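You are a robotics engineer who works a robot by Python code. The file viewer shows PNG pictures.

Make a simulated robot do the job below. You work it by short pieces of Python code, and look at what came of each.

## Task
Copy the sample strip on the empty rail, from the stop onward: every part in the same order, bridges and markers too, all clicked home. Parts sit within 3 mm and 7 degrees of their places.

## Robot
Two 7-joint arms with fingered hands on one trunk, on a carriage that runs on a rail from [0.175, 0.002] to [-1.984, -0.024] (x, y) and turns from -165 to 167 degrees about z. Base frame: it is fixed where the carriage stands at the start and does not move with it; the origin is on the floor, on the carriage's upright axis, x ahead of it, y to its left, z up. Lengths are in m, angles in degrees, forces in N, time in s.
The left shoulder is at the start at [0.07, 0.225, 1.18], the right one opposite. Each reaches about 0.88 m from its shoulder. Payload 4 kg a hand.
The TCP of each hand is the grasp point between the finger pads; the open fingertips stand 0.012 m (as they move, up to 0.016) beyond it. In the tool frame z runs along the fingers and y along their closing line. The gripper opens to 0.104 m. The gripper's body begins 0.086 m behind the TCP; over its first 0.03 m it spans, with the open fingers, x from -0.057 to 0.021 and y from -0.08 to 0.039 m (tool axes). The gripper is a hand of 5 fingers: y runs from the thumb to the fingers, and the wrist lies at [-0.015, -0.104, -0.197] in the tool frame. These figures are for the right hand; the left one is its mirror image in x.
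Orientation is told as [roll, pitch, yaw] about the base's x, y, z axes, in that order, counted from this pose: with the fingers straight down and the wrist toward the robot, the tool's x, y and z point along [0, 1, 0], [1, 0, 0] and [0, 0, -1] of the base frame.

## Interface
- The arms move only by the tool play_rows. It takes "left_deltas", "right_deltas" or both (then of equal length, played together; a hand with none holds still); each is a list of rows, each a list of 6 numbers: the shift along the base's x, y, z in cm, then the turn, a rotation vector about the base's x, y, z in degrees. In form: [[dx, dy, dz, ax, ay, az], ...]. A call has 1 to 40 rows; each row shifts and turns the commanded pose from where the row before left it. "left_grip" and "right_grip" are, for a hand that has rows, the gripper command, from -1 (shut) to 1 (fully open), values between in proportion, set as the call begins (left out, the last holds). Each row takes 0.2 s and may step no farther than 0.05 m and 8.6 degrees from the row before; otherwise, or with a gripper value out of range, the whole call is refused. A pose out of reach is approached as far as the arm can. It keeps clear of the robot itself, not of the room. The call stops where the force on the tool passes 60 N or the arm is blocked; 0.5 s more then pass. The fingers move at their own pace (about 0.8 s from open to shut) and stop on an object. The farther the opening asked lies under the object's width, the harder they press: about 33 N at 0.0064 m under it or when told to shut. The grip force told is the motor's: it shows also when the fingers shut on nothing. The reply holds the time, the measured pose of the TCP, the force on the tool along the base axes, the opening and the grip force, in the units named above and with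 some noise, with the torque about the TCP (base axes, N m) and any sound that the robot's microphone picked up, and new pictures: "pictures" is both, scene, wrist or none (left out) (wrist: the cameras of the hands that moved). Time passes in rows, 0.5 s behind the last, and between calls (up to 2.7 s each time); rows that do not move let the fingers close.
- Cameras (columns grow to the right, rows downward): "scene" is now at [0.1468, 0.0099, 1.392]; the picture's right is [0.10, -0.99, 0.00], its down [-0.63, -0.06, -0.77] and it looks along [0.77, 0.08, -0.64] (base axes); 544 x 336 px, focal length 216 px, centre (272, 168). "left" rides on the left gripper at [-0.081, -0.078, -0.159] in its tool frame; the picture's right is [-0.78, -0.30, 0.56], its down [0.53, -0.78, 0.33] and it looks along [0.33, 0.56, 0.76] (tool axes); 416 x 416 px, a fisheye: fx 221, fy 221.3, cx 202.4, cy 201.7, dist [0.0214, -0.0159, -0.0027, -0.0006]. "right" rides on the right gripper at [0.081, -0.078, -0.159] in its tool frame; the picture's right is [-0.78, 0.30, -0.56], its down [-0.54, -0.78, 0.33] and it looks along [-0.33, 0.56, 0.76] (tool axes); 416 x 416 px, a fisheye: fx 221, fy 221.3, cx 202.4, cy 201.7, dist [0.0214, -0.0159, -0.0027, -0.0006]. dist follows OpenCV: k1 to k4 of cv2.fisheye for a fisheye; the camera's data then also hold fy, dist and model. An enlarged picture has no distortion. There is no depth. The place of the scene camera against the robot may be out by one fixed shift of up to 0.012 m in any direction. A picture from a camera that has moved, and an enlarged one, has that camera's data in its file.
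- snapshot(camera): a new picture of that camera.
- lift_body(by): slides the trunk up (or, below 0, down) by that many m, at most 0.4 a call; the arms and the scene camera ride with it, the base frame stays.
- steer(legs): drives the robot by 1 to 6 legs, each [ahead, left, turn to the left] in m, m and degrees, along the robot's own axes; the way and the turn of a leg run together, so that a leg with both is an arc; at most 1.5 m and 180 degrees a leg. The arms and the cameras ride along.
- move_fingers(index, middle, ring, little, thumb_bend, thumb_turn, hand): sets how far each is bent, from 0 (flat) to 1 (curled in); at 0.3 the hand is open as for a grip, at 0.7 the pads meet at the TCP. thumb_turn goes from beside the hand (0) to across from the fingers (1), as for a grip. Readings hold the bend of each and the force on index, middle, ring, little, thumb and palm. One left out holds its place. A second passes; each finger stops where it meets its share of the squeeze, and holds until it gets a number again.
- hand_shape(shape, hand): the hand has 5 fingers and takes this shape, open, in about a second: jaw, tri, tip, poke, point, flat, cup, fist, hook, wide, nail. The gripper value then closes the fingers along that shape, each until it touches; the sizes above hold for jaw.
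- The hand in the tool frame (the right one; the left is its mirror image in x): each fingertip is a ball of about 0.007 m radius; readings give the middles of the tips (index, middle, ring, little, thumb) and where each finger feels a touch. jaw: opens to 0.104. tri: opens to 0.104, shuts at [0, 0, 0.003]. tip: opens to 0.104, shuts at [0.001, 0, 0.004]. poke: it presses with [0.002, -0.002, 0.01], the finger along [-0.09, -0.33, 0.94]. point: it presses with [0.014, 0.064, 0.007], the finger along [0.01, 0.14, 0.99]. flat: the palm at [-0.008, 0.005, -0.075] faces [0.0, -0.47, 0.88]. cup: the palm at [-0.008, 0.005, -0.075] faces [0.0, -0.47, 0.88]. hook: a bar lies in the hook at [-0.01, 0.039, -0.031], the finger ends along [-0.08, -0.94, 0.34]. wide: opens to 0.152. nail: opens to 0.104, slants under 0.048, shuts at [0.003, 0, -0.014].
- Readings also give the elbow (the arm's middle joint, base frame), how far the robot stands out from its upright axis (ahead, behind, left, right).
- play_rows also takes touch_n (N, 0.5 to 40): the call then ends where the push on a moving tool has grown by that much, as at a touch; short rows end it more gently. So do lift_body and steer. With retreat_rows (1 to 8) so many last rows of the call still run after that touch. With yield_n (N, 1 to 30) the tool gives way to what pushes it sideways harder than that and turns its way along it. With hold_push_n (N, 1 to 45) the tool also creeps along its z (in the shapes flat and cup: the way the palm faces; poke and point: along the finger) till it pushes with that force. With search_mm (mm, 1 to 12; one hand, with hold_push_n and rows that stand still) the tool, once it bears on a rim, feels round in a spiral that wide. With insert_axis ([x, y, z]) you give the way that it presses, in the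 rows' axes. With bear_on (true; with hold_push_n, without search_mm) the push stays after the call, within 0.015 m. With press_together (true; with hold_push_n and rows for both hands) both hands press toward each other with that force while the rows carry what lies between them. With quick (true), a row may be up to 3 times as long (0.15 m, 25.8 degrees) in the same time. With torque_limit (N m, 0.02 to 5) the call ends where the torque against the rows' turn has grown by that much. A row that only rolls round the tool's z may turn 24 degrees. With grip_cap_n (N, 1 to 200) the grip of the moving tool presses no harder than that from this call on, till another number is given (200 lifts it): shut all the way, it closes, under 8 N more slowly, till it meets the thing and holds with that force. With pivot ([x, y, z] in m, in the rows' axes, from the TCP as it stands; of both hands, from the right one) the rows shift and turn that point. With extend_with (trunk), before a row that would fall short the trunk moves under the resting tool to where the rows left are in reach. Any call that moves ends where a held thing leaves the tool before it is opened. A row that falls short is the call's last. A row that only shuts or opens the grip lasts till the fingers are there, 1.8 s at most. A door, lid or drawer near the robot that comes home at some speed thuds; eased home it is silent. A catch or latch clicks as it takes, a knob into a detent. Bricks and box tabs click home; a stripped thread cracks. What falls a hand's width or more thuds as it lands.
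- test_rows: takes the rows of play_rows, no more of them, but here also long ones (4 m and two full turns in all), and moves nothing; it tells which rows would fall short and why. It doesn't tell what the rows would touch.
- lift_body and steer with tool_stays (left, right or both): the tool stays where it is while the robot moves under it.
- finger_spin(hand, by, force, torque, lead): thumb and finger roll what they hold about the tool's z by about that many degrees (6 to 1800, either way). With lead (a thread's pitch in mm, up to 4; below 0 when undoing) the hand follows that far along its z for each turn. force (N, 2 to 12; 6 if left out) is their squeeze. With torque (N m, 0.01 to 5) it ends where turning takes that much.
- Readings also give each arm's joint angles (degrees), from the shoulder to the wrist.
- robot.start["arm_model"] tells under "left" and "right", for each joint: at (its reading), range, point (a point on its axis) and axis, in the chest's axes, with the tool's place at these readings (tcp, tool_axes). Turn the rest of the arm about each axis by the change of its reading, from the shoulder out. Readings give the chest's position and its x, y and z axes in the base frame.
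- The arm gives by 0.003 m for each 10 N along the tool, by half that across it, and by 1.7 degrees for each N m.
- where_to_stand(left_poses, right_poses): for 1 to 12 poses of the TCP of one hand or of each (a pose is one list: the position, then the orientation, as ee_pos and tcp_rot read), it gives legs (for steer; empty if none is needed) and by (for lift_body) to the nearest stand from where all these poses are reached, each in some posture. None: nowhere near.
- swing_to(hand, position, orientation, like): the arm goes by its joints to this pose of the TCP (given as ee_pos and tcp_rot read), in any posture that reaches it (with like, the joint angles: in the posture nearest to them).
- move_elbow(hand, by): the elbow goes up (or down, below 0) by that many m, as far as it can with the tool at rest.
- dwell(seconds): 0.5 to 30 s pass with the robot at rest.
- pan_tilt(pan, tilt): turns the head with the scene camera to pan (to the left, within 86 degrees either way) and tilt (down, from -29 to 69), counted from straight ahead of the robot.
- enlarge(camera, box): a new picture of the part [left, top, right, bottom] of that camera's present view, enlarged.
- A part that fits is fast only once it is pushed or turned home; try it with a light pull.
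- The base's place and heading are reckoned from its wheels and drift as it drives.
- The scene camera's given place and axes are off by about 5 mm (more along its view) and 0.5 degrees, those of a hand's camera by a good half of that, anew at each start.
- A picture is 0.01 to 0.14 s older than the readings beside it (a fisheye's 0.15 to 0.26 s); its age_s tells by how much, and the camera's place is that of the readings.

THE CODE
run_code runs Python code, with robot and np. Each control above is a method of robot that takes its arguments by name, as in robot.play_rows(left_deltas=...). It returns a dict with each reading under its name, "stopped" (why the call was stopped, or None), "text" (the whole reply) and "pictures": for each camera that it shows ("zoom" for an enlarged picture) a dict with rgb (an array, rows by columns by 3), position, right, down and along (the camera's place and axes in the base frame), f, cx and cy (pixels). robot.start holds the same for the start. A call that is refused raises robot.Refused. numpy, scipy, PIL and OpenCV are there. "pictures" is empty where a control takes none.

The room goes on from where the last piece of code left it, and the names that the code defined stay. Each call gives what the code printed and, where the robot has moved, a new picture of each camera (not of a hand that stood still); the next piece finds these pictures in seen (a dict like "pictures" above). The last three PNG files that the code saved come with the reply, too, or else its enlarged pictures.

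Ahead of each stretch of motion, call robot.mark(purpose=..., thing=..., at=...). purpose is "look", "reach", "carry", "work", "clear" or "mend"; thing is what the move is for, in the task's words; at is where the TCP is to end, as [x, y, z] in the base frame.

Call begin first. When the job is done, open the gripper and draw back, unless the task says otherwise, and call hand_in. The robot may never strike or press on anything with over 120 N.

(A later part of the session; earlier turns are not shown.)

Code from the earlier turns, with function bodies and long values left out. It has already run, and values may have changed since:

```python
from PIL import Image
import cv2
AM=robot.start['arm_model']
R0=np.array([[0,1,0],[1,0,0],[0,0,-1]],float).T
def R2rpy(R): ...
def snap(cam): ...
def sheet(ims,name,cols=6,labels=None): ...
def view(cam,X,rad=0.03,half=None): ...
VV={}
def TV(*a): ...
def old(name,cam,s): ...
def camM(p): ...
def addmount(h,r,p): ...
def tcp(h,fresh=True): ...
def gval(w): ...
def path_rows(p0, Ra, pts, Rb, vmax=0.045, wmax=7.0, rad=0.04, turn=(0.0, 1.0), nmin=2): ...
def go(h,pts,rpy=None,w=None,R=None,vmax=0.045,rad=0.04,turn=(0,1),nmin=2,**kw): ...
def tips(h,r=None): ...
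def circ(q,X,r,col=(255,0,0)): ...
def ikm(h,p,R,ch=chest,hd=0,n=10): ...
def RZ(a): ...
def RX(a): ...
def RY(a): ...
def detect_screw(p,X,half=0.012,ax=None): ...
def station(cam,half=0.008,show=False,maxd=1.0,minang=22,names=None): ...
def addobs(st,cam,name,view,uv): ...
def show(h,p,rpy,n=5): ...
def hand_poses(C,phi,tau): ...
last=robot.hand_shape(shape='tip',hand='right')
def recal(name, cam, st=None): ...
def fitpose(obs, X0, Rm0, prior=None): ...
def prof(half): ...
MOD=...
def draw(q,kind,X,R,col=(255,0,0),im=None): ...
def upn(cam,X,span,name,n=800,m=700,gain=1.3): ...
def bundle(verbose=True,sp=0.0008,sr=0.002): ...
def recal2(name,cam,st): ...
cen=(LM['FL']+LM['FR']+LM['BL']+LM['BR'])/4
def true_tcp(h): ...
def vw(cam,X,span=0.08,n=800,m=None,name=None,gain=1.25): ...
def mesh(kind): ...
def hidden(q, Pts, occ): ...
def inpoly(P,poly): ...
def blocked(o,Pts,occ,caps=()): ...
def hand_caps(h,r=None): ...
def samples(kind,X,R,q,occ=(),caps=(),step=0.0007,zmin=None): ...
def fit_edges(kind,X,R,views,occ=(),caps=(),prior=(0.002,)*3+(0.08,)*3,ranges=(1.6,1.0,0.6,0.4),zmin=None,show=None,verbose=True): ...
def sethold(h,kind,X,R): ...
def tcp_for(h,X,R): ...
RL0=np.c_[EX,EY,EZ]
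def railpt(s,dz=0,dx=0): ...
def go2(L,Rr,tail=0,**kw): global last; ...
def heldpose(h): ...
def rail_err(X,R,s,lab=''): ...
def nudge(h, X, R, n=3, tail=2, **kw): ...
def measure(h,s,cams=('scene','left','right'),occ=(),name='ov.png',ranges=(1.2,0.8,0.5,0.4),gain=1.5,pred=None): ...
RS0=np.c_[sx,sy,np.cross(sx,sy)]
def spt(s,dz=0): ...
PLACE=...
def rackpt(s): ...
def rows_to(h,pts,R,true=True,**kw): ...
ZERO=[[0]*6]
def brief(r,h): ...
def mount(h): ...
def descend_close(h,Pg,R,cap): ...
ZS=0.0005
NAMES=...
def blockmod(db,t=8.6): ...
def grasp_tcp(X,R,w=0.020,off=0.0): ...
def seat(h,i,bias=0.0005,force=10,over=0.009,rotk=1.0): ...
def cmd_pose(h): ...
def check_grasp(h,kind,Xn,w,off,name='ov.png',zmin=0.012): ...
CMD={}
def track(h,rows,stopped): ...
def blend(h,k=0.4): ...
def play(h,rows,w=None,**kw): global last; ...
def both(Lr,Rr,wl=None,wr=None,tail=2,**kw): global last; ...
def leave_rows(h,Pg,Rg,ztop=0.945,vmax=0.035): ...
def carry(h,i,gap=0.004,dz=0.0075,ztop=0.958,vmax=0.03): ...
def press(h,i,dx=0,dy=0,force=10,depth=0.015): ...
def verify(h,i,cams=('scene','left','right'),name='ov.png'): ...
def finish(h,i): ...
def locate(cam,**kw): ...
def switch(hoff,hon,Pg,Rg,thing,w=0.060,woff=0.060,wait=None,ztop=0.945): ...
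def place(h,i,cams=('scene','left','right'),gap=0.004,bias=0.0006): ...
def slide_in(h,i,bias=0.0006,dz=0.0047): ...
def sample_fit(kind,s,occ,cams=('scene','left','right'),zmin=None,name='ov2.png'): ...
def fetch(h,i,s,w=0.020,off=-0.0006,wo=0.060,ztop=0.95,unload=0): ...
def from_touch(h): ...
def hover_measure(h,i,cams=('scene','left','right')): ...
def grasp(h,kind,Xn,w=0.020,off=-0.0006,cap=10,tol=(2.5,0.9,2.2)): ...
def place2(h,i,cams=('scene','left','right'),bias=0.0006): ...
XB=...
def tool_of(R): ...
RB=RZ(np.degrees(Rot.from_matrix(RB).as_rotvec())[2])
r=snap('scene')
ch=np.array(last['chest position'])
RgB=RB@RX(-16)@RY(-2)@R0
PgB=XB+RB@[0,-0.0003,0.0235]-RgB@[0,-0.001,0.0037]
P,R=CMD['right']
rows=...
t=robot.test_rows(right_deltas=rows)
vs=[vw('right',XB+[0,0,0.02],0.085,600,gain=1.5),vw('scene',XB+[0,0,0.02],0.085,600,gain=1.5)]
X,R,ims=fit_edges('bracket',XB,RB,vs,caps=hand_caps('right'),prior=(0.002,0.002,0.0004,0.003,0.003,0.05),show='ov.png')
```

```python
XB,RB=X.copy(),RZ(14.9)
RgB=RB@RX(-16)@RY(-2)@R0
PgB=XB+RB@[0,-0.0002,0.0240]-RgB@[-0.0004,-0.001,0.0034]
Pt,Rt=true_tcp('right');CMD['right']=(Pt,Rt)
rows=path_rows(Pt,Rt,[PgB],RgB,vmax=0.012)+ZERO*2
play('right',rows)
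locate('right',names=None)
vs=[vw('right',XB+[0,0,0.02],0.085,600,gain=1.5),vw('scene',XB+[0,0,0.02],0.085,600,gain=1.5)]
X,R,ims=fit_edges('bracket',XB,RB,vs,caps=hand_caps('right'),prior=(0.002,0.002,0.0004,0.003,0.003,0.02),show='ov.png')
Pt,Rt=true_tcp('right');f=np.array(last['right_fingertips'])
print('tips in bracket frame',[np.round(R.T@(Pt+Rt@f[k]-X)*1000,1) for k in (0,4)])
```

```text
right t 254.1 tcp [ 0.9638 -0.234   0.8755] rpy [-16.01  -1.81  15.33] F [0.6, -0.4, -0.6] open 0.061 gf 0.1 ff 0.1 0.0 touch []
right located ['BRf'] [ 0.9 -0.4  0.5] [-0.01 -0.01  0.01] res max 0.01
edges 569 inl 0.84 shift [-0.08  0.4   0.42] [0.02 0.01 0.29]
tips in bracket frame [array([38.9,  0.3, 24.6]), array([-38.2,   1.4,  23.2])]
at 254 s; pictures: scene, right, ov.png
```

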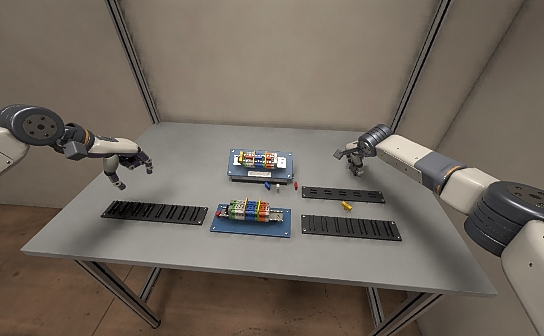

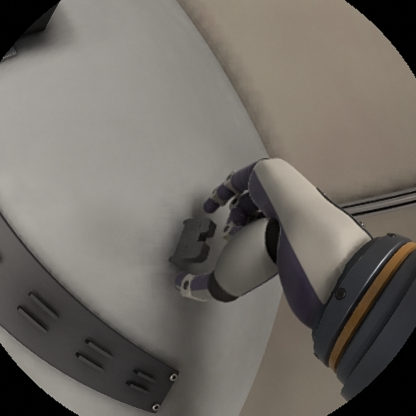

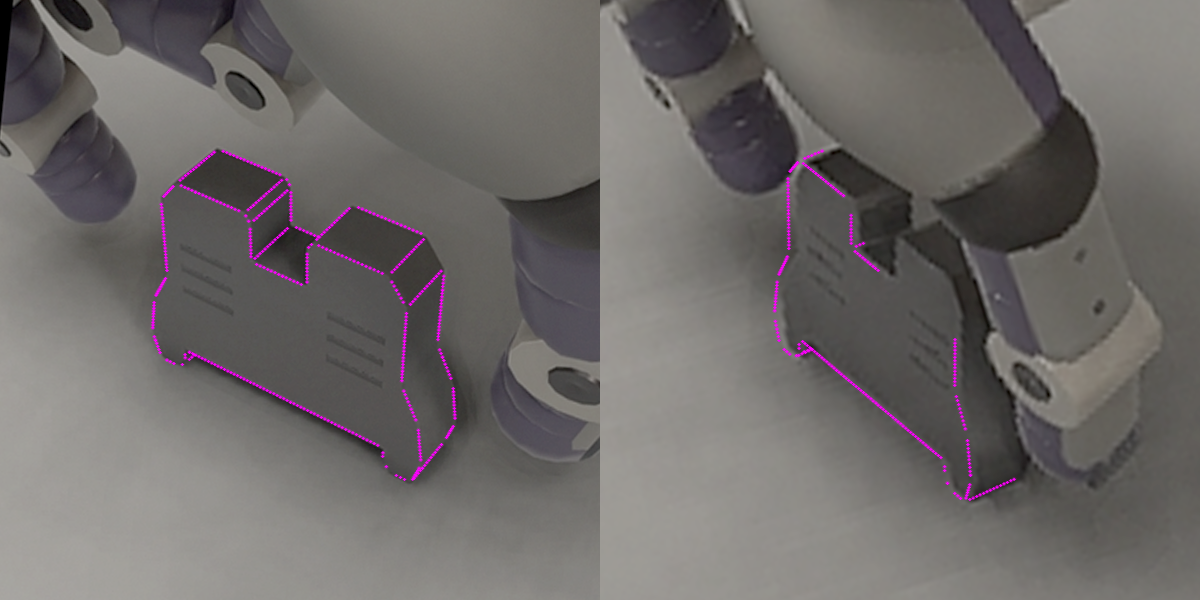

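```python
d=RB@[0,-0.09,0]
play('right',[[d[0],d[1],0,0,0,0]]+ZERO*3,w=0.0,grip_cap_n=10)
locate('right',names=None);sethold('right','bracket',X,R);from_touch('right');_,X,R=heldpose('right')
vs=[vw('right',X+[0,0,0.02],0.085,600,gain=1.5),vw('scene',X+[0,0,0.02],0.085,600,gain=1.5)]
X,R,ims=fit_edges('bracket',X,R,vs,caps=hand_caps('right'),prior=(0.002,0.002,0.0005,0.03,0.03,0.04),show='ov.png')
sethold('right','bracket',X,R);print(X,R2rpy(tool_of(R)))
Pt,Rt=true_tcp('right');f=np.array(last['right_fingertips'])
print('tips in bracket frame',[np.round(R.T@(Pt+Rt@f[k]-X)*1000,1) for k in (0,4)])
```

```text
right t 256.2 tcp [ 0.9652 -0.2358  0.875 ] rpy [-16.07  -1.81  15.47] F [-0.3, -0.2, -0.4] open 0.0355 gf 9.7 ff 9.2 9.1 touch [[-0.0002, 0.0187, 0.0043], [-0.0001, -0.0206, 0.003]]
right located ['BRf'] [-0.3 -0.2  0.2] [-0.    0.   -0.01] res max 0.0
in hand [ 7.08 -1.05 25.25] [ 1.84 16.09  0.02]
edges 432 inl 0.88 shift [-0.78  0.23  0.15] [-0.1  -0.54 -0.44]
in hand [ 7.25 -1.93 25.01] [ 1.37 15.98  0.52]
[ 0.9637 -0.2362  0.8491] [-0.0819 -0.5271 14.7586]
tips in bracket frame [array([24.8, -1. , 23.2]), array([-25.4,  -1.4,  22.3])]
at 256 s; pictures: scene, right, ov.png
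```

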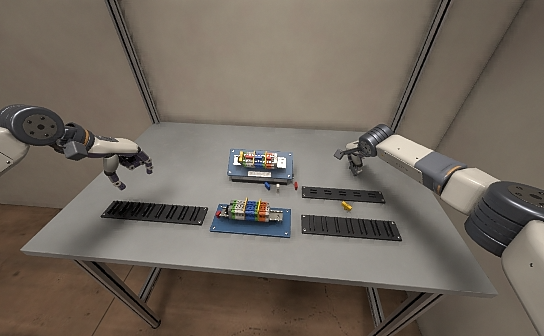

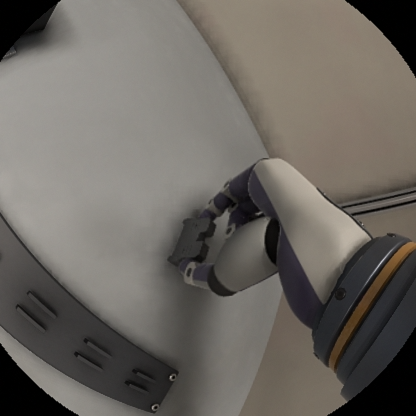

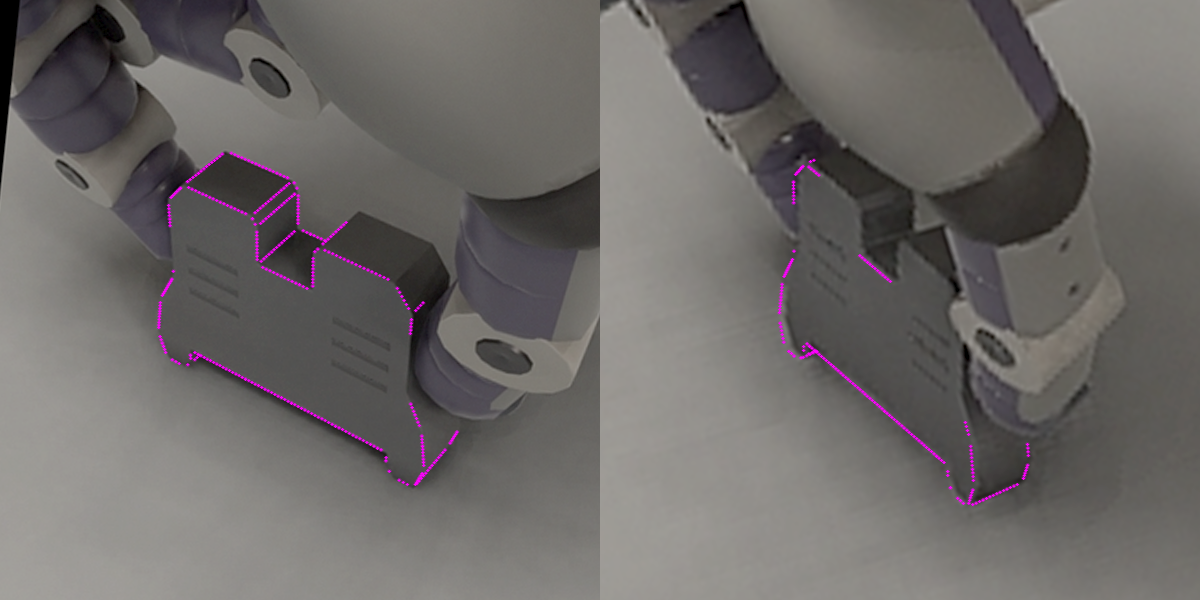

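```python
CMD['right']=true_tcp('right')
print(PLACE[14],NAMES[14])
Ph,Rh=tcp_for('right',railpt(-0.0566,ZS),RL0);print(Ph,R2rpy(Rh),ikm('right',Ph,Rh,np.array(last['chest position']),n=2))
carry('right',14,gap=0.004,ztop=0.921+0.025)
d,a=hover_measure('right',14)
```

```text
('bracket', -56.6) last end bracket
[0.7058 0.0499 0.9069] [-15.9861  -1.2815   1.3474] (np.float64(0.0), np.float64(-17.156518542970446), array([ 109.,   -6., -126.,   93., -111.,   71.,  -80.]))
right t 260.6 tcp [0.706  0.0468 0.9142] rpy [-16.38  -1.29   1.5 ] F [0.0, 0.2, -0.4] open 0.0344 gf 9.6 ff 8.5 8.6 touch [[0.0004, 0.0178, 0.0036], [0.0005, -0.0215, 0.0035]]
pred vs place: x 0.23 y -3.90 z 6.52 mm; rot [-0.38 -0.03  0.14]
edges 530 inl 0.82 shift [-0.95  0.31  0.03] [0.05 0.19 1.27]
in hand [ 7.55 -3.   24.87] [ 1.39 16.05 -0.76]
  true-cmd [ 0.3  0.3 -1.5]
fit vs place: x -0.73 y -3.59 z 6.55 mm; rot [-0.33  0.17  1.41]
at 261 s; pictures: scene, right, ov.png
```

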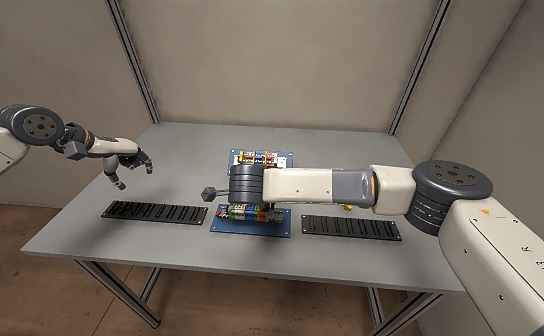

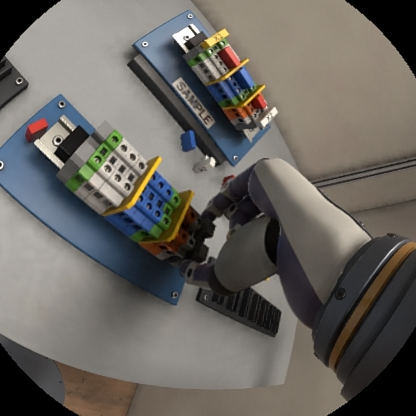

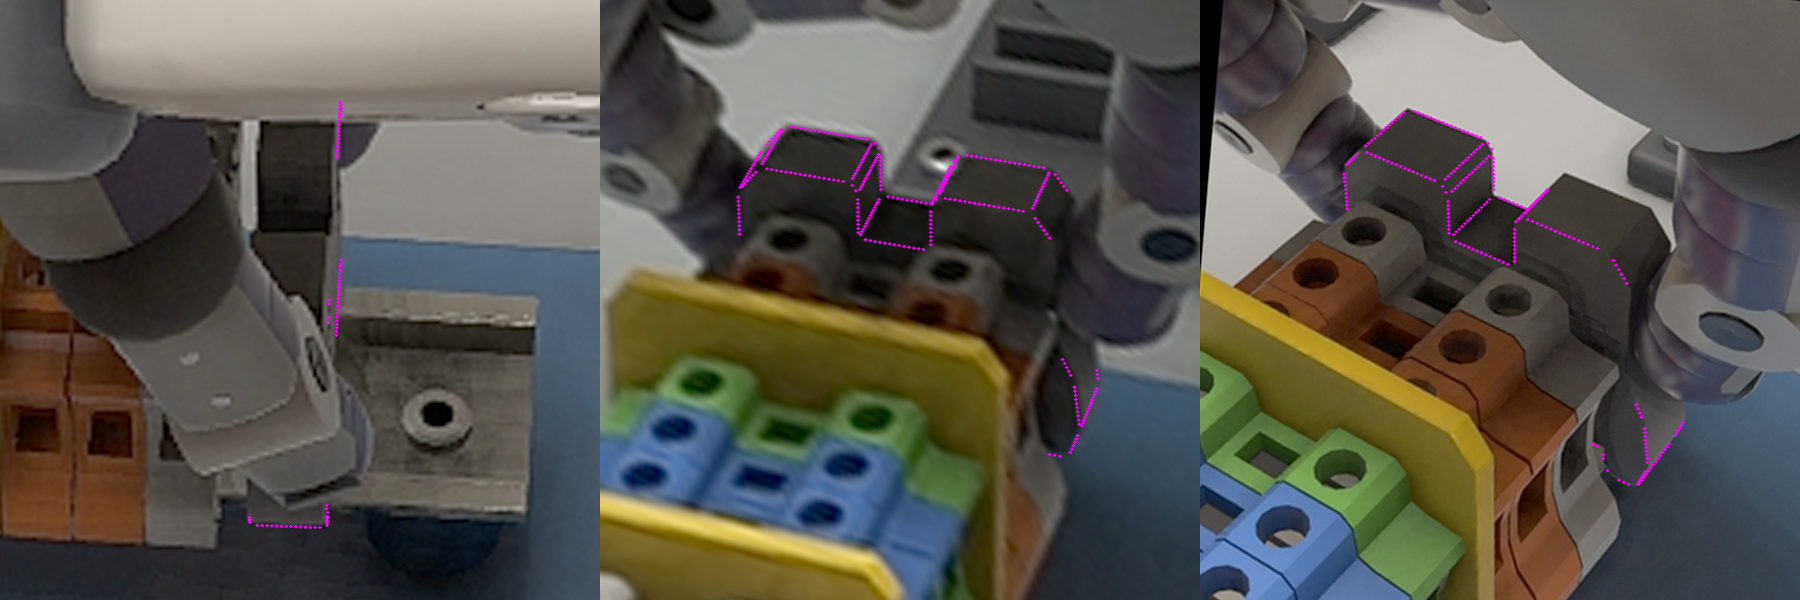

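```python
ok=place2('right',14);print(ok)
```

```text
right t 261.9 tcp [0.7079 0.0507 0.9143] rpy [-16.21  -1.23   0.96] F [-0.4, -2.1, -0.1] open 0.0345 gf 9.8 ff 8.9 9.1 touch [[0.001, 0.0181, 0.0045], [0.0006, -0.022, 0.0031]]
edges 545 inl 0.80 shift [0.21 0.59 0.13] [-0.22 -0.17 -0.18]
fit vs place: x 0.60 y 0.01 z 6.22 mm; rot [-0.48  0.02  0.76]
right t 264.8 tcp [0.7078 0.0502 0.9068] rpy [-16.06  -1.87   0.6 ] F [-1.0, -1.2, 4.0] open 0.0349 gf 10.2 ff 8.5 10.1 touch [[0.0003, 0.018, 0.0041], [-0.0009, -0.0218, 0.0032]]
   >> heard: snap
   >> stopped in row 12 (right hand): the force on the tool changed by as much as was asked; the commanded pose now lies on the row's li
edges 389 inl 0.88 shift [ 0.01 -0.07 -0.3 ] [-0.55 -0.12  0.34]
fit vs place: x 0.01 y -0.07 z 0.40 mm; rot [-0.55 -0.12  0.34]
snap True seated True
True
at 265 s; pictures: scene, right, ov.png
```

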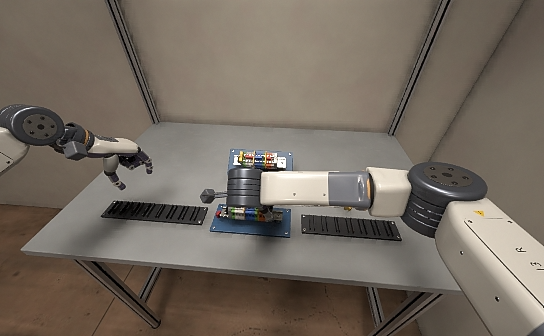

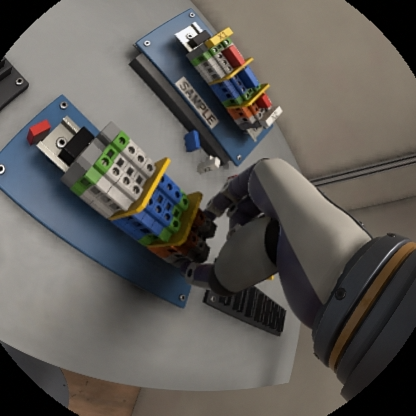

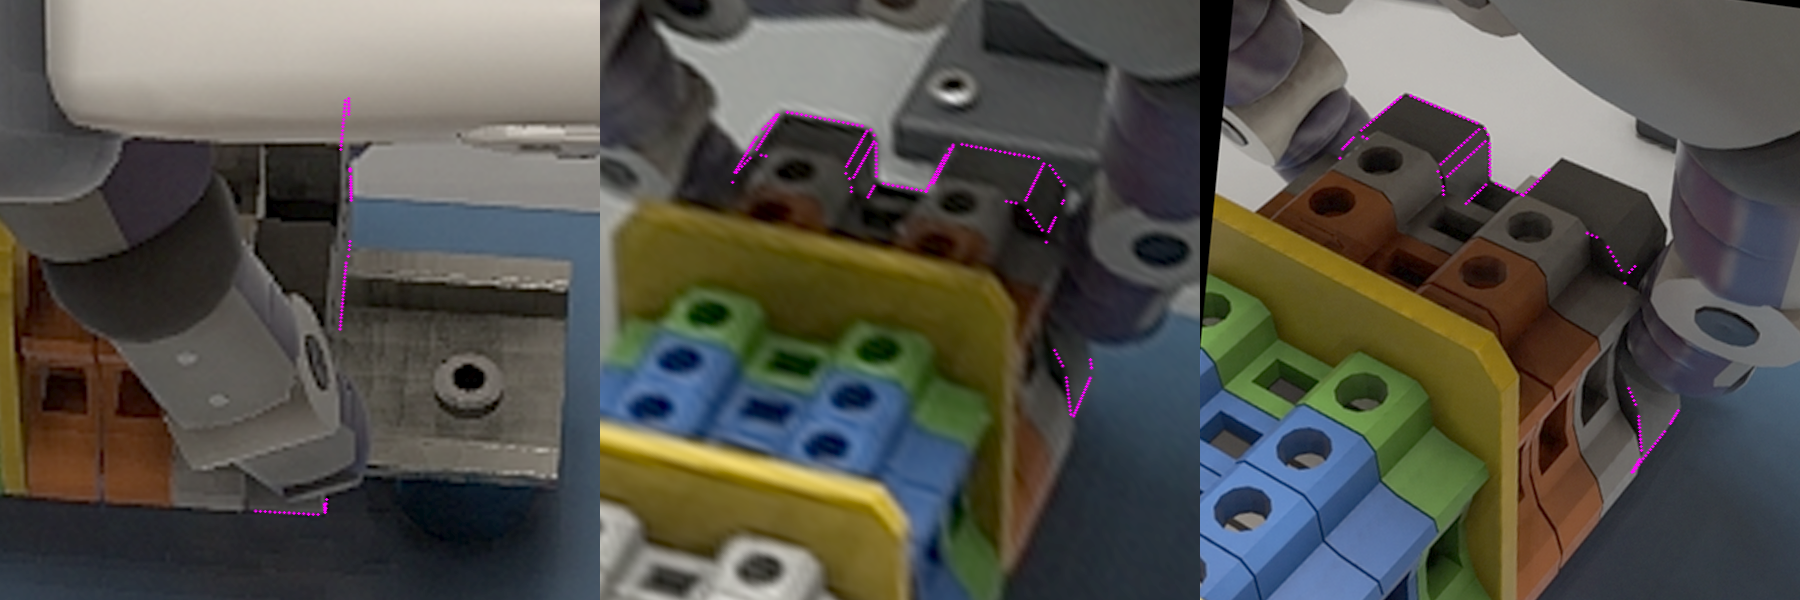

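```python
print([k for k in VV])
pos={'blue':(0.845,0.075,0.86),'x2':(0.829,0.038,0.865),'red3':(0.856,-0.023,0.86),'b2':(0.701,0.205,0.868),'x1':(0.785,-0.178,0.856)}
ims=[];lab=[]
for k in ('blue','x2','red3','b2'):
    for c in ('right','left'):
        try:
            q=vw(c,np.array(pos[k]),0.05,480,name=k+'_'+c+'C',gain=1.3);ims.append(q['rgb']);lab.append(k+c)
        except Exception as e: print(k,c,e)
sheet(ims,'a.png',4,lab)
ims=[];lab=[]
for k in ('blue','x2','red3','b2'):
    for c in ('scene','left','right'):
        ims.append(cv2.resize(VV[k+'_'+c+'B']['rgb'],(480,480)));lab.append(k+c+'B')
sheet(ims,'b.png',3,lab)
```

```text
['s_scene', 's_scene_raw', 's_left', 's_left_raw', 's_right', 's_right_raw', 'r_scene', 'r_scene_raw', 'r_left', 'r_left_raw', 'r_right', 'r_right_raw', 'b_scene', 'b_scene_raw', 'b_left', 'b_left_raw', 'r_lrack', 'l_rrack', 'l_loose', 'lbr', 'rbr', 'lrack', 'rrack', 'loose', 'lr_scene', 'lr_scene_raw', 'lr_left', 'lr_left_raw', 'b2_scene', 'b2_scene_raw', 'b2_left', 'b2_left_raw', 'b3_scene', 'b3_scene_raw', 'b3_left', 'b3_left_raw', 'tips_left', 'tips_left_raw', 'tips_scene', 'tips_scene_raw', 'b4_scene', 'b4_scene_raw', 'b4_left', 'b4_left_raw', 'sample', 'l_over', 'r_over', 'b5_scene', 'b5_scene_raw', 'b5_left', 'b5_left_raw', 'b6_left', 'b6_left_raw', 'b6_scene', 'b6_scene_raw', 'h_scene', 'h_scene_raw', 'h_left', 'h_left_raw', 'h_right', 'h_right_raw', 'scene', 'left', 'right', 't', 'x1_sceneA', 'b2_sceneA', 'x1_rightA', 'b2_rightA', 'blue_sceneB', 'blue_leftB', 'blue_rightB', 'x2_sceneB', 'x2_leftB', 'x2_rightB', 'red3_sceneB', 'red3_leftB', 'red3_rightB', 'x1_sceneB', 'x1_leftB', 'x1_rightB', 'b2_sceneB', 'b2_leftB', 'b2_rightB', 'b2_sceneC', 'b2_rightC']
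at 265 s; pictures: a.png, b.png
```

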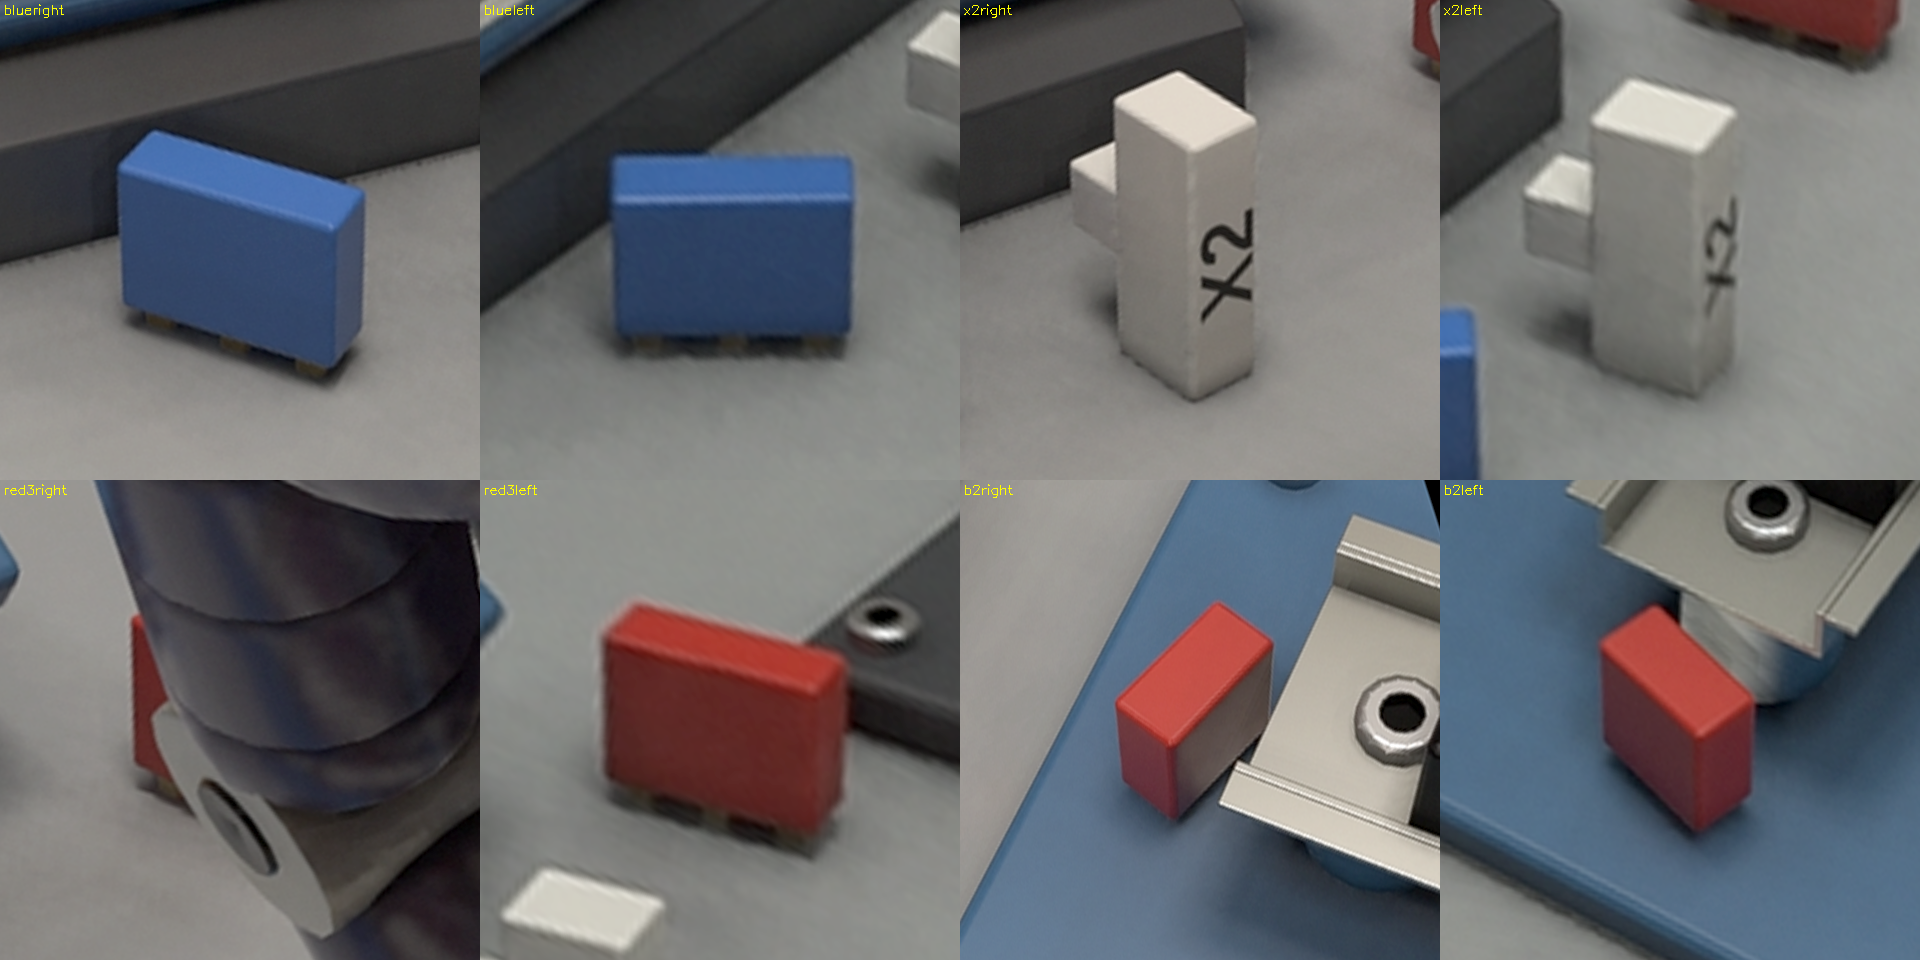

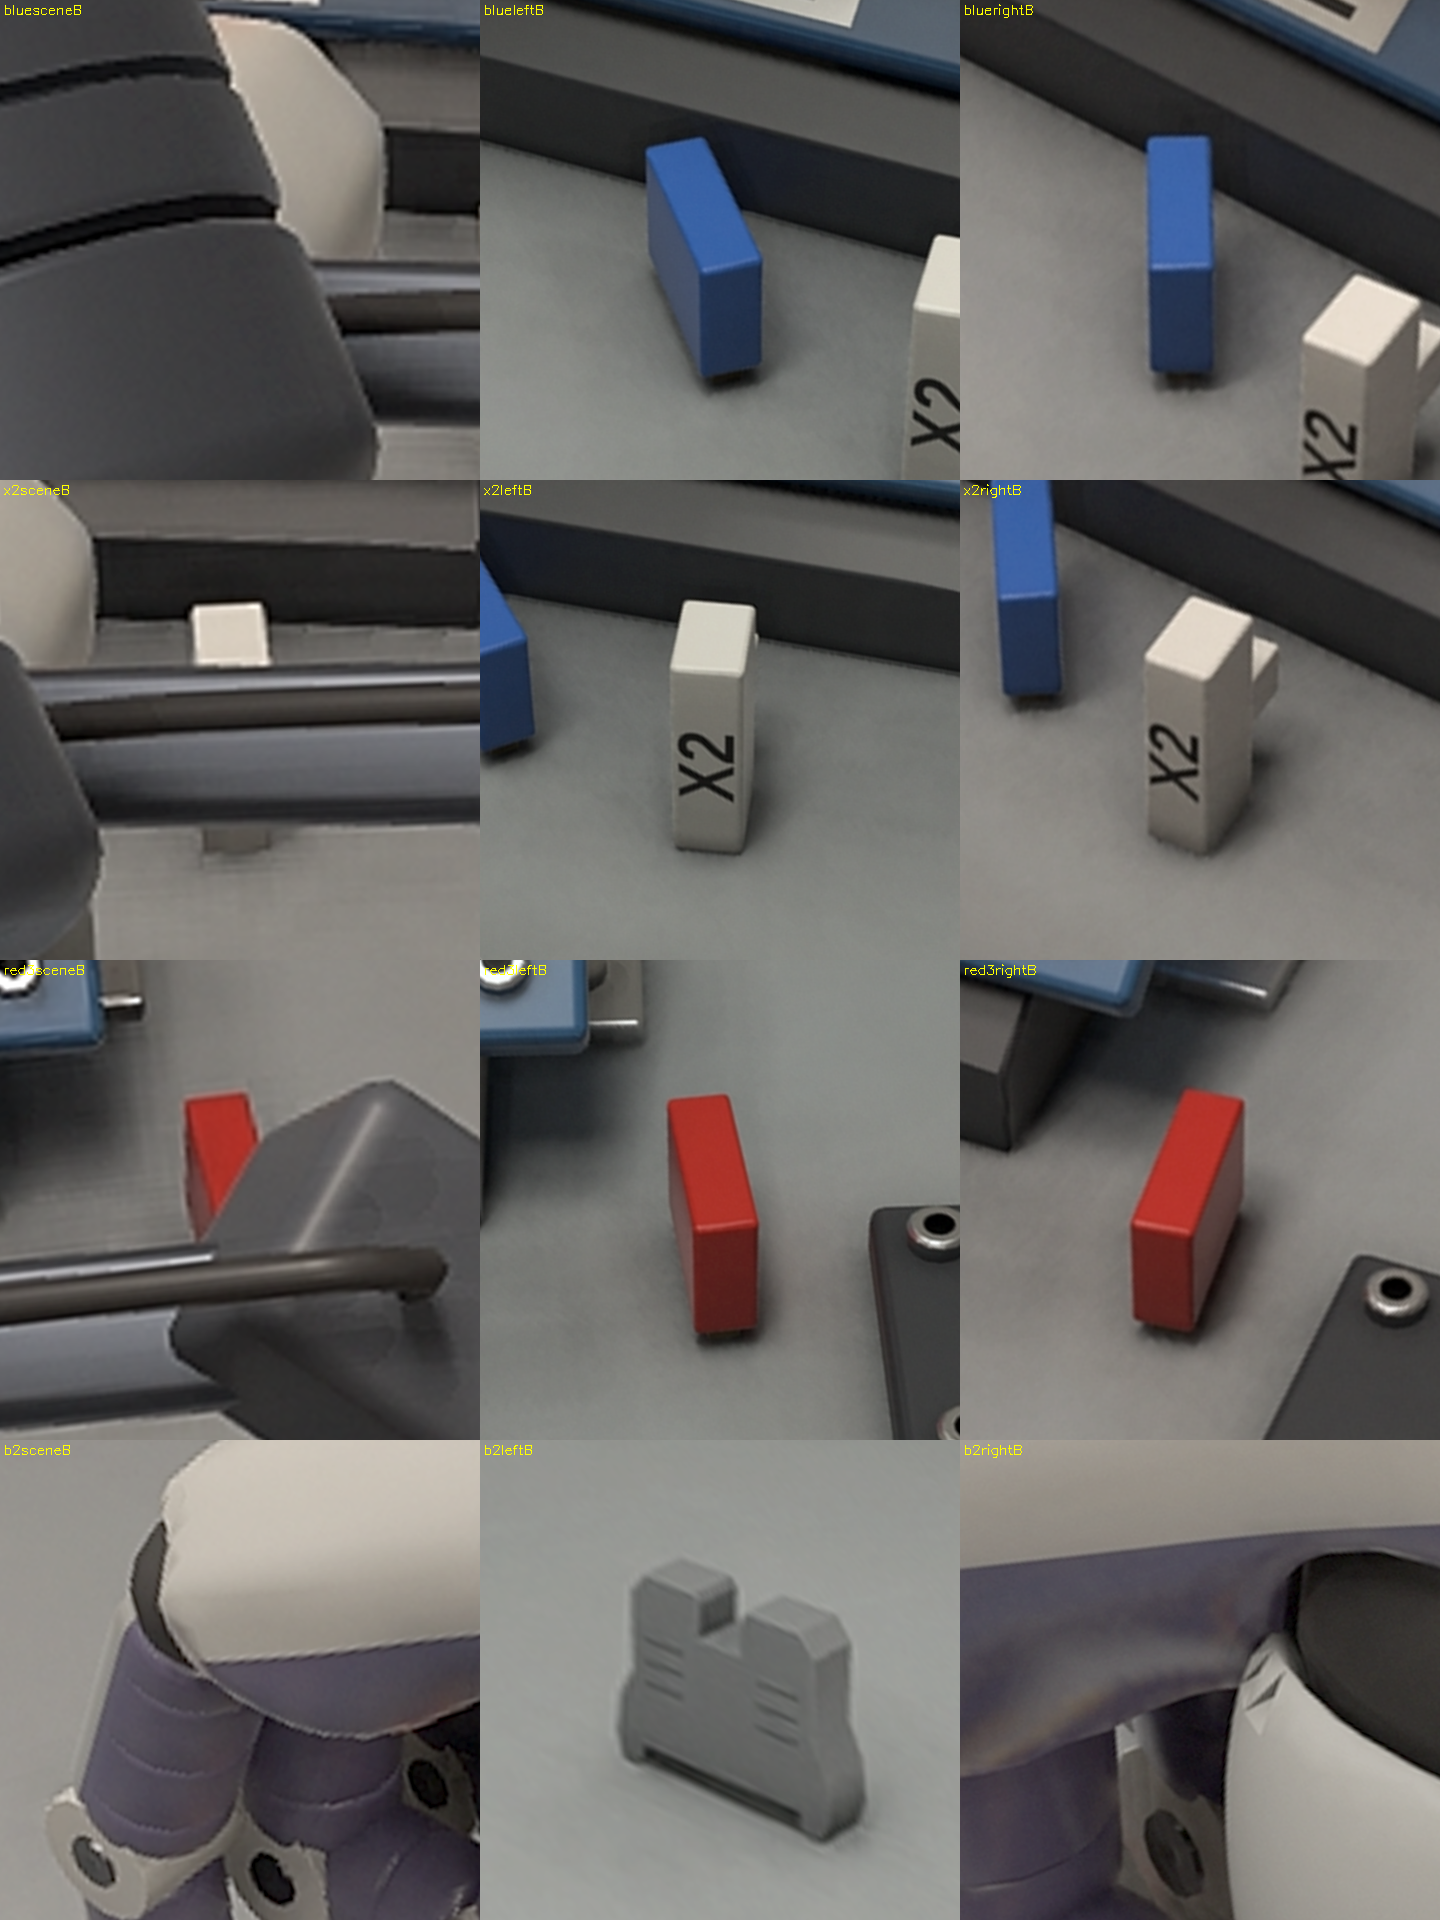

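```python
def B(u,v): return (u*1.25,v*1.25)
def T_(lab,*a):
    r=TV(*a);print(lab,r);return np.array(r[0] if isinstance(r,tuple) else r)
b1=T_('blue far-left top','blue_rightC',(118,163),'blue_leftC',(133,200),'blue_leftB',B(165,148),'blue_rightB',B(187,137))
b2=T_('blue far-right top','blue_rightC',(155,128),'blue_leftC',(135,155),'blue_leftB',B(225,137),'blue_rightB',B(250,135))
b3=T_('blue near-right top','blue_rightC',(366,190),'blue_leftC',(372,156),'blue_leftB',B(283,258),'blue_rightB',B(254,265))
b4=T_('blue near-left top','blue_rightC',(335,228),'blue_leftC',(375,198),'blue_leftB',B(220,269),'blue_rightB',B(189,267))
b5=T_('blue near-left bot','blue_rightC',(332,370),'blue_leftC',(371,336),'blue_leftB',B(221,379),'blue_rightB',B(190,372))
print(np.linalg.norm(b1-b2),np.linalg.norm(b3-b4),np.linalg.norm(b1-b4),np.linalg.norm(b2-b3),b4-b5)
ims=[vw('right',spt(s/1000,0.04),0.05,600,name='smp%d'%k,gain=1.1)['rgb'] for k,s in enumerate((45,0,-45))]+[vw('left',spt(s/1000,0.04),0.05,600,name='smpl%d'%k,gain=1.1)['rgb'] for k,s in enumerate((45,0,-45))]
sheet(ims,'a.png',3)
```

```text
blue far-left top (array([0.8491, 0.0869, 0.87  ]), [0.2, 0.1, 0.1, 0.2])
blue far-right top (array([0.8541, 0.0809, 0.87  ]), [0.1, 0.1, 0.1, 0.1])
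blue near-right top (array([0.8355, 0.0653, 0.8699]), [0.2, 0.1, 0.2, 0.2])
blue near-left top (array([0.8303, 0.0712, 0.8702]), [0.2, 0.0, 0.3, 0.2])
blue near-left bot (array([0.8303, 0.0712, 0.8523]), [0.2, 0.1, 0.1, 0.1])
0.007844782889345748 0.007819558850653672 0.02447992163033522 0.024260880971167086 [-0.     -0.      0.0179]
at 265 s; pictures: a.png
```

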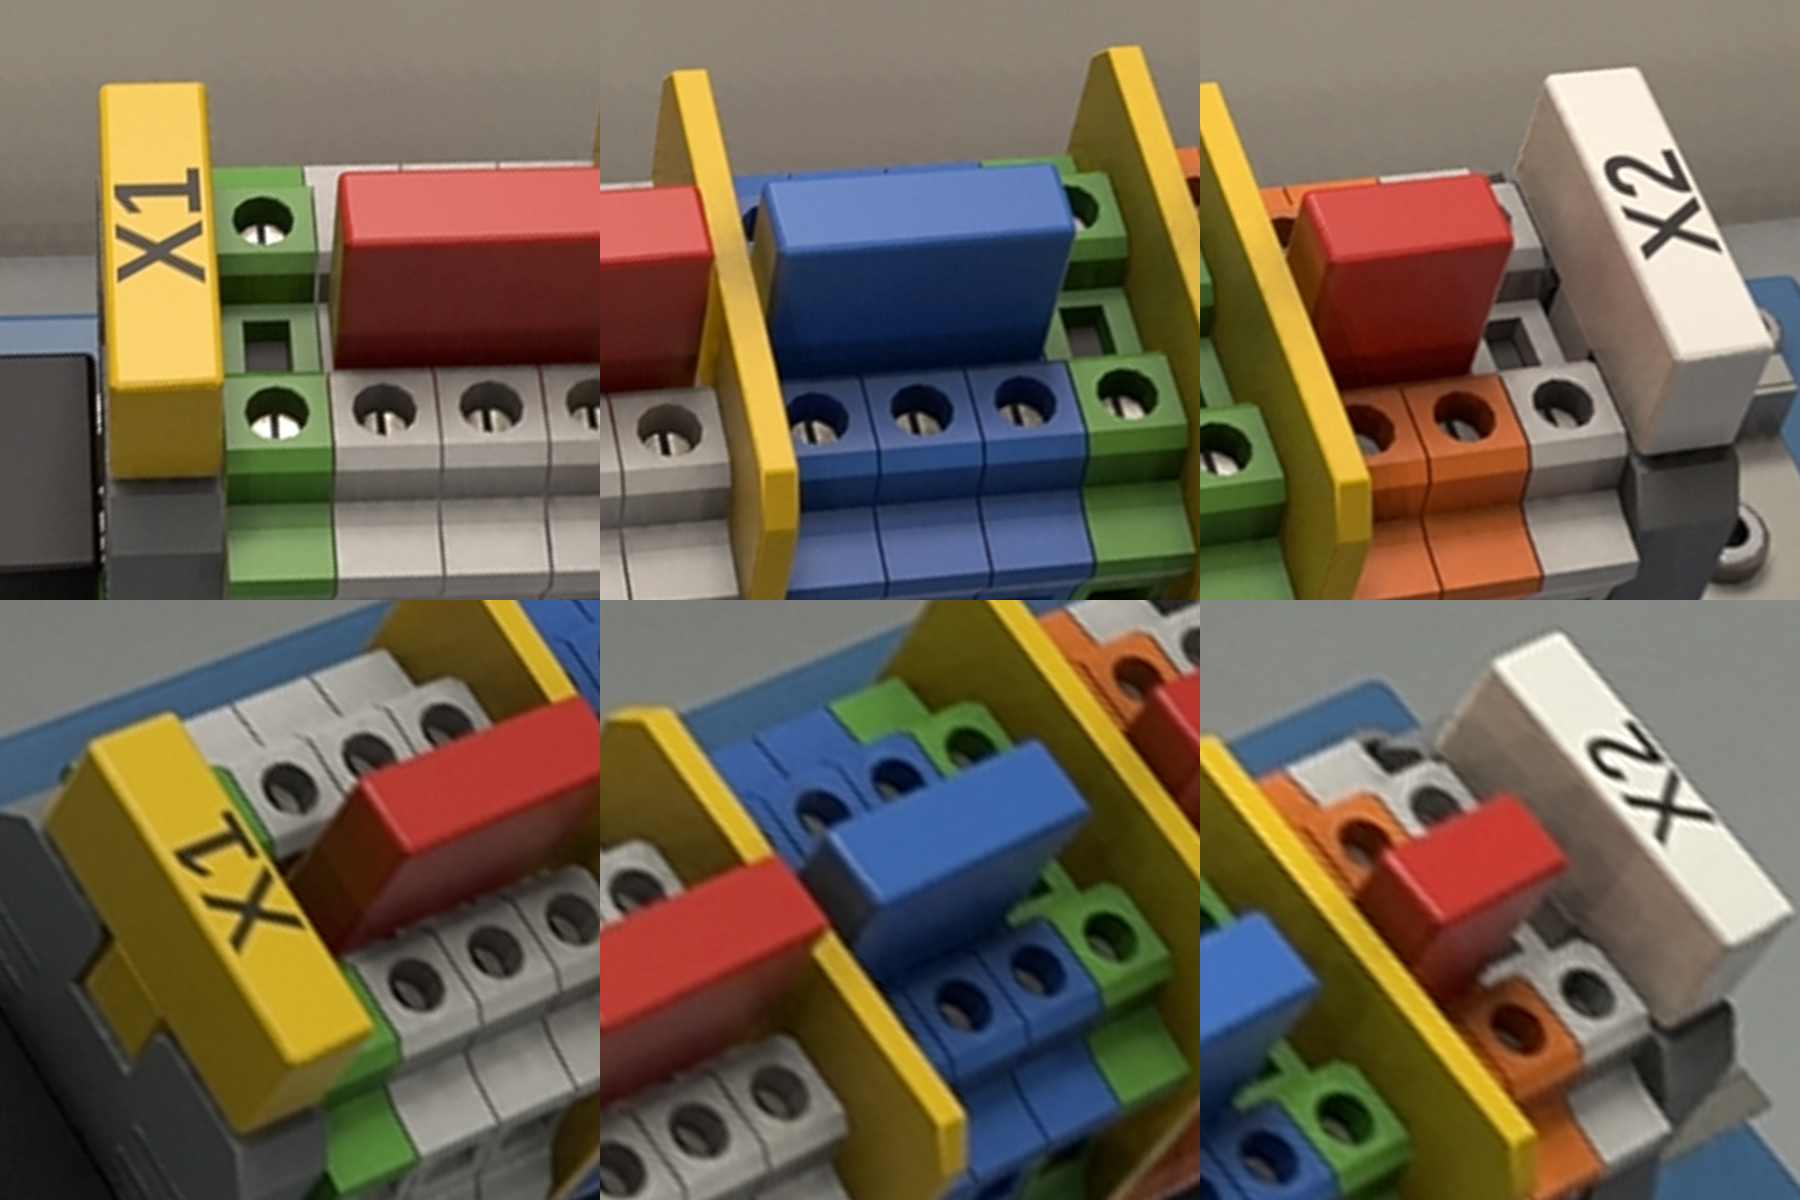

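```python
m1=T_('x2 top foot-left','x2_rightC',(154,97),'x2_leftC',(151,123))
m2=T_('x2 top foot-right','x2_rightC',(217,69),'x2_leftC',(190,77),'x2_leftB',B(276,124),'x2_rightB',B(293,136))
m3=T_('x2 top text-right','x2_rightC',(298,119),'x2_leftC',(299,110),'x2_leftB',B(264,196),'x2_rightB',B(243,200))
m4=T_('x2 top text-left','x2_rightC',(235,151),'x2_leftC',(261,156),'x2_leftB',B(190,190),'x2_rightB',B(183,179))
m5=T_('x2 bot text-left','x2_rightC',(236,403),'x2_leftC',(260,399),'x2_leftB',B(196,370),'x2_rightB',B(188,357))
m6=T_('foot far top left','x2_rightC',(110,163),'x2_leftC',(83,198))
m7=T_('foot far bot left','x2_rightC',(113,224),'x2_leftC',(86,258))
print('thick',np.linalg.norm(m3-m4),np.linalg.norm(m1-m2),'depth',np.linalg.norm(m1-m4),np.linalg.norm(m2-m3),'len',m4-m5,'foot',m6-m7,m6-m1)
```

```text
x2 top foot-left (array([0.8358, 0.0441, 0.8807]), [0.2, 0.2])
x2 top foot-right (array([0.837 , 0.0356, 0.881 ]), [0.1, 0.1, 0.1, 0.0])
x2 top text-right (array([0.8243, 0.034 , 0.8808]), [0.1, 0.1, 0.3, 0.2])
x2 top text-left (array([0.8232, 0.0425, 0.8805]), [0.2, 0.2, 0.1, 0.1])
x2 bot text-left (array([0.8233, 0.0422, 0.8491]), [0.1, 0.3, 0.2, 0.1])
foot far top left (array([0.8443, 0.0447, 0.8683]), [0.2, 0.2])
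foot far bot left (array([0.8442, 0.0446, 0.8606]), [0.2, 0.2])
thick 0.008585849910198716 0.008526331343897537 depth 0.012745072873921612 0.012771054958344056 len [-0.0001  0.0003  0.0315] foot [0.0002 0.0001 0.0077] [ 0.0085  0.0006 -0.0124]
at 265 s; pictures: none, as the robot has not moved
```

```python
MOD['br3']=([(-3.85,0),(3.85,0),(3.85,17.8),(-3.85,17.8)],24.3)
MOD['br2']=([(-3.85,0),(3.85,0),(3.85,17.8),(-3.85,17.8)],15.5)
MOD['marker']=([(-15.8,0),(-3.9,0),(-3.9,-7.8),(3.9,-7.8),(3.9,0),(15.8,0),(15.8,12.6),(-15.8,12.6)],8.4)
LO={}
pr=(0.003,0.003,0.002,0.004,0.004,0.1)
c=(b1+b2+b3+b4)/4-[0,0,0.0178];d=(b1+b2-b3-b4);yaw=np.degrees(np.arctan2(d[1],d[0]));print(c,yaw)
X,R,i1=fit_edges('br3',c,RZ(yaw-90),[VV[k] for k in ('blue_rightC','blue_leftC','blue_leftB','blue_rightB')],prior=pr,ranges=(1.0,0.6,0.4));LO['blue']=(X,R);print(X,R2rpy(tool_of(R)))
r1=T_('r far-left','red3_leftC',(124,150),'red3_leftB',B(187,140),'red3_rightB',B(226,129))
r4=T_('r near-left','red3_leftC',(337,214),'red3_leftB',B(214,268),'red3_rightB',B(170,262))
r3=T_('r near-right','red3_leftC',(368,173),'red3_leftB',B(279,263),'red3_rightB',B(233,273))
c=(r1+r3)/2-[0,0,0.0178];d=r1-r4;yaw=np.degrees(np.arctan2(d[1],d[0]));print(c,yaw)
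X,R,i2=fit_edges('br3',c,RZ(yaw-90),[VV[k] for k in ('red3_leftC','red3_leftB','red3_rightB')],prior=pr,ranges=(1.0,0.6,0.4));LO['red3']=(X,R);print(X,R2rpy(tool_of(R)))
q1=T_('b2 near-left','b2_rightC',(155,223),'b2_leftC',(313,216))
q2=T_('b2 near-right','b2_rightC',(210,263),'b2_leftC',(215,123))
```

```text
[0.8423 0.076  0.8522] 39.88416589024827
edges 681 inl 0.83 shift [ 0.04  0.09 -0.15] [ 0.1  -0.16 -0.04]
[0.8424 0.0761 0.8521] [  0.1008  -0.1642 -50.1556]
r far-left (array([ 0.8661, -0.0169,  0.8703]), [0.4, 0.3, 0.2])
r near-left (array([ 0.8421, -0.0195,  0.87  ]), [0.3, 0.2, 0.1])
r near-right (array([ 0.8431, -0.0273,  0.8702]), [0.1, 0.2, 0.1])
[ 0.8546 -0.0221  0.8524] 6.267395671389744
edges 576 inl 0.79 shift [-0.11  0.37 -0.63] [0.03 0.03 0.42]
[ 0.855  -0.0219  0.8518] [  0.0278   0.0301 -83.3084]
b2 near-left (array([0.6903, 0.2092, 0.8859]), [0.5, 0.5])
b2 near-right (array([0.6986, 0.204 , 0.8813]), [6.8, 6.8])
at 265 s; pictures: none, as the robot has not moved
```

```python
q1=T_('b2 near-left','b2_rightC',(155,223),'b2_leftC',(259,262))
q2=T_('b2 near-right','b2_rightC',(210,263),'b2_leftC',(314,216))
q3=T_('b2 far-right','b2_rightC',(314,160),'b2_leftC',(215,123))
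q4=T_('b2 far-left','b2_rightC',(257,121),'b2_leftC',(161,166))
c=(q1+q2+q3+q4)/4-[0,0,0.0178];d=q3+q4-q1-q2;yaw=np.degrees(np.arctan2(d[1],d[0]));print(c,yaw,np.linalg.norm(d)/2)
X,R,i3=fit_edges('br2',c,RZ(yaw-90),[VV[k] for k in ('b2_rightC','b2_leftC')],prior=pr,ranges=(1.0,0.6,0.4));LO['red2']=(X,R);print(X,R2rpy(tool_of(R)),RL0.T@(X-cen))
# X2: marker x (reading direction) = up; marker z (text face) = toward the robot
zf=(m3+m4-m1-m2);zf[2]=0;zf/=np.linalg.norm(zf);xr=np.array([0,0,1.]);Rm=np.c_[xr,np.cross(zf,xr),zf]
c=(m1+m2)/2-[0,0,0.0158]
X,R,i4=fit_edges('marker',c,Rm,[VV[k] for k in ('x2_rightC','x2_leftC','x2_leftB','x2_rightB')],prior=(0.002,)*3+(0.1,0.004,0.004),ranges=(1.0,0.6,0.4));LO['x2']=(X,R);print(X,R)
sheet([cv2.resize(i,(480,480)) for i in i1+i2+i3+i4[:3]],'a.png',4)
sheet([cv2.resize(VV[k]['rgb'],(600,600)) for k in ('x1_sceneA','x1_rightA','x1_sceneB','x1_leftB','x1_rightB')],'b.png',3)
for kind,s,dz in (('br3',30,33),('br3',0.2,33),('br2',-34,33),('marker',57,36.3),('marker',-56.6,36.3)):
    Xs=spt(s/1000,0.0005+dz/1000)
    vs=[vw(c,Xs+[0,0,0.008],0.06,500,gain=1.1) for c in ('scene','left','right')]
    X,R,ims=fit_edges(kind,Xs,RS0,vs,prior=(0.002,)*3+(0.002,)*3,ranges=(1.2,0.8,0.5),zmin=0.006,verbose=False)
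    print(kind,s,np.round(RS0.T@(X-spt(s/1000))*1000,2))
```

```text
b2 near-left (array([0.6948, 0.2116, 0.877 ]), [0.2, 0.2])
b2 near-right (array([0.6925, 0.2045, 0.8781]), [0.1, 0.1])
b2 far-right (array([0.7074, 0.1998, 0.8779]), [0.1, 0.1])
b2 far-left (array([0.7095, 0.2069, 0.8774]), [0.2, 0.2])
[0.7011 0.2057 0.8598] -17.540869686501846 0.015506182614200508
edges 312 inl 0.74 shift [ 0.04 -0.07  0.16] [-0.   -0.02 -1.99]
[0.701  0.2057 0.86  ] [  -0.0016   -0.0155 -109.529 ] [-0.0018  0.0991  0.0002]
edges 911 inl 0.82 shift [ 0.08  0.03 -0.11] [ 0.82 -0.26  0.07]
[0.8365 0.0399 0.8651] [[-0.0047 -0.1412 -0.99  ]
 [ 0.0006  0.99   -0.1412]
 [ 1.     -0.0012 -0.0046]]
br3 30 [-0.   -0.26 34.22]
br3 0.2 [ 0.04 -0.24 34.28]
br2 -34 [-0.12 -0.16 34.25]
marker 57 [ 0.03  0.07 36.96]
marker -56.6 [-0.03  0.08 36.98]
at 265 s; pictures: a.png, b.png
```

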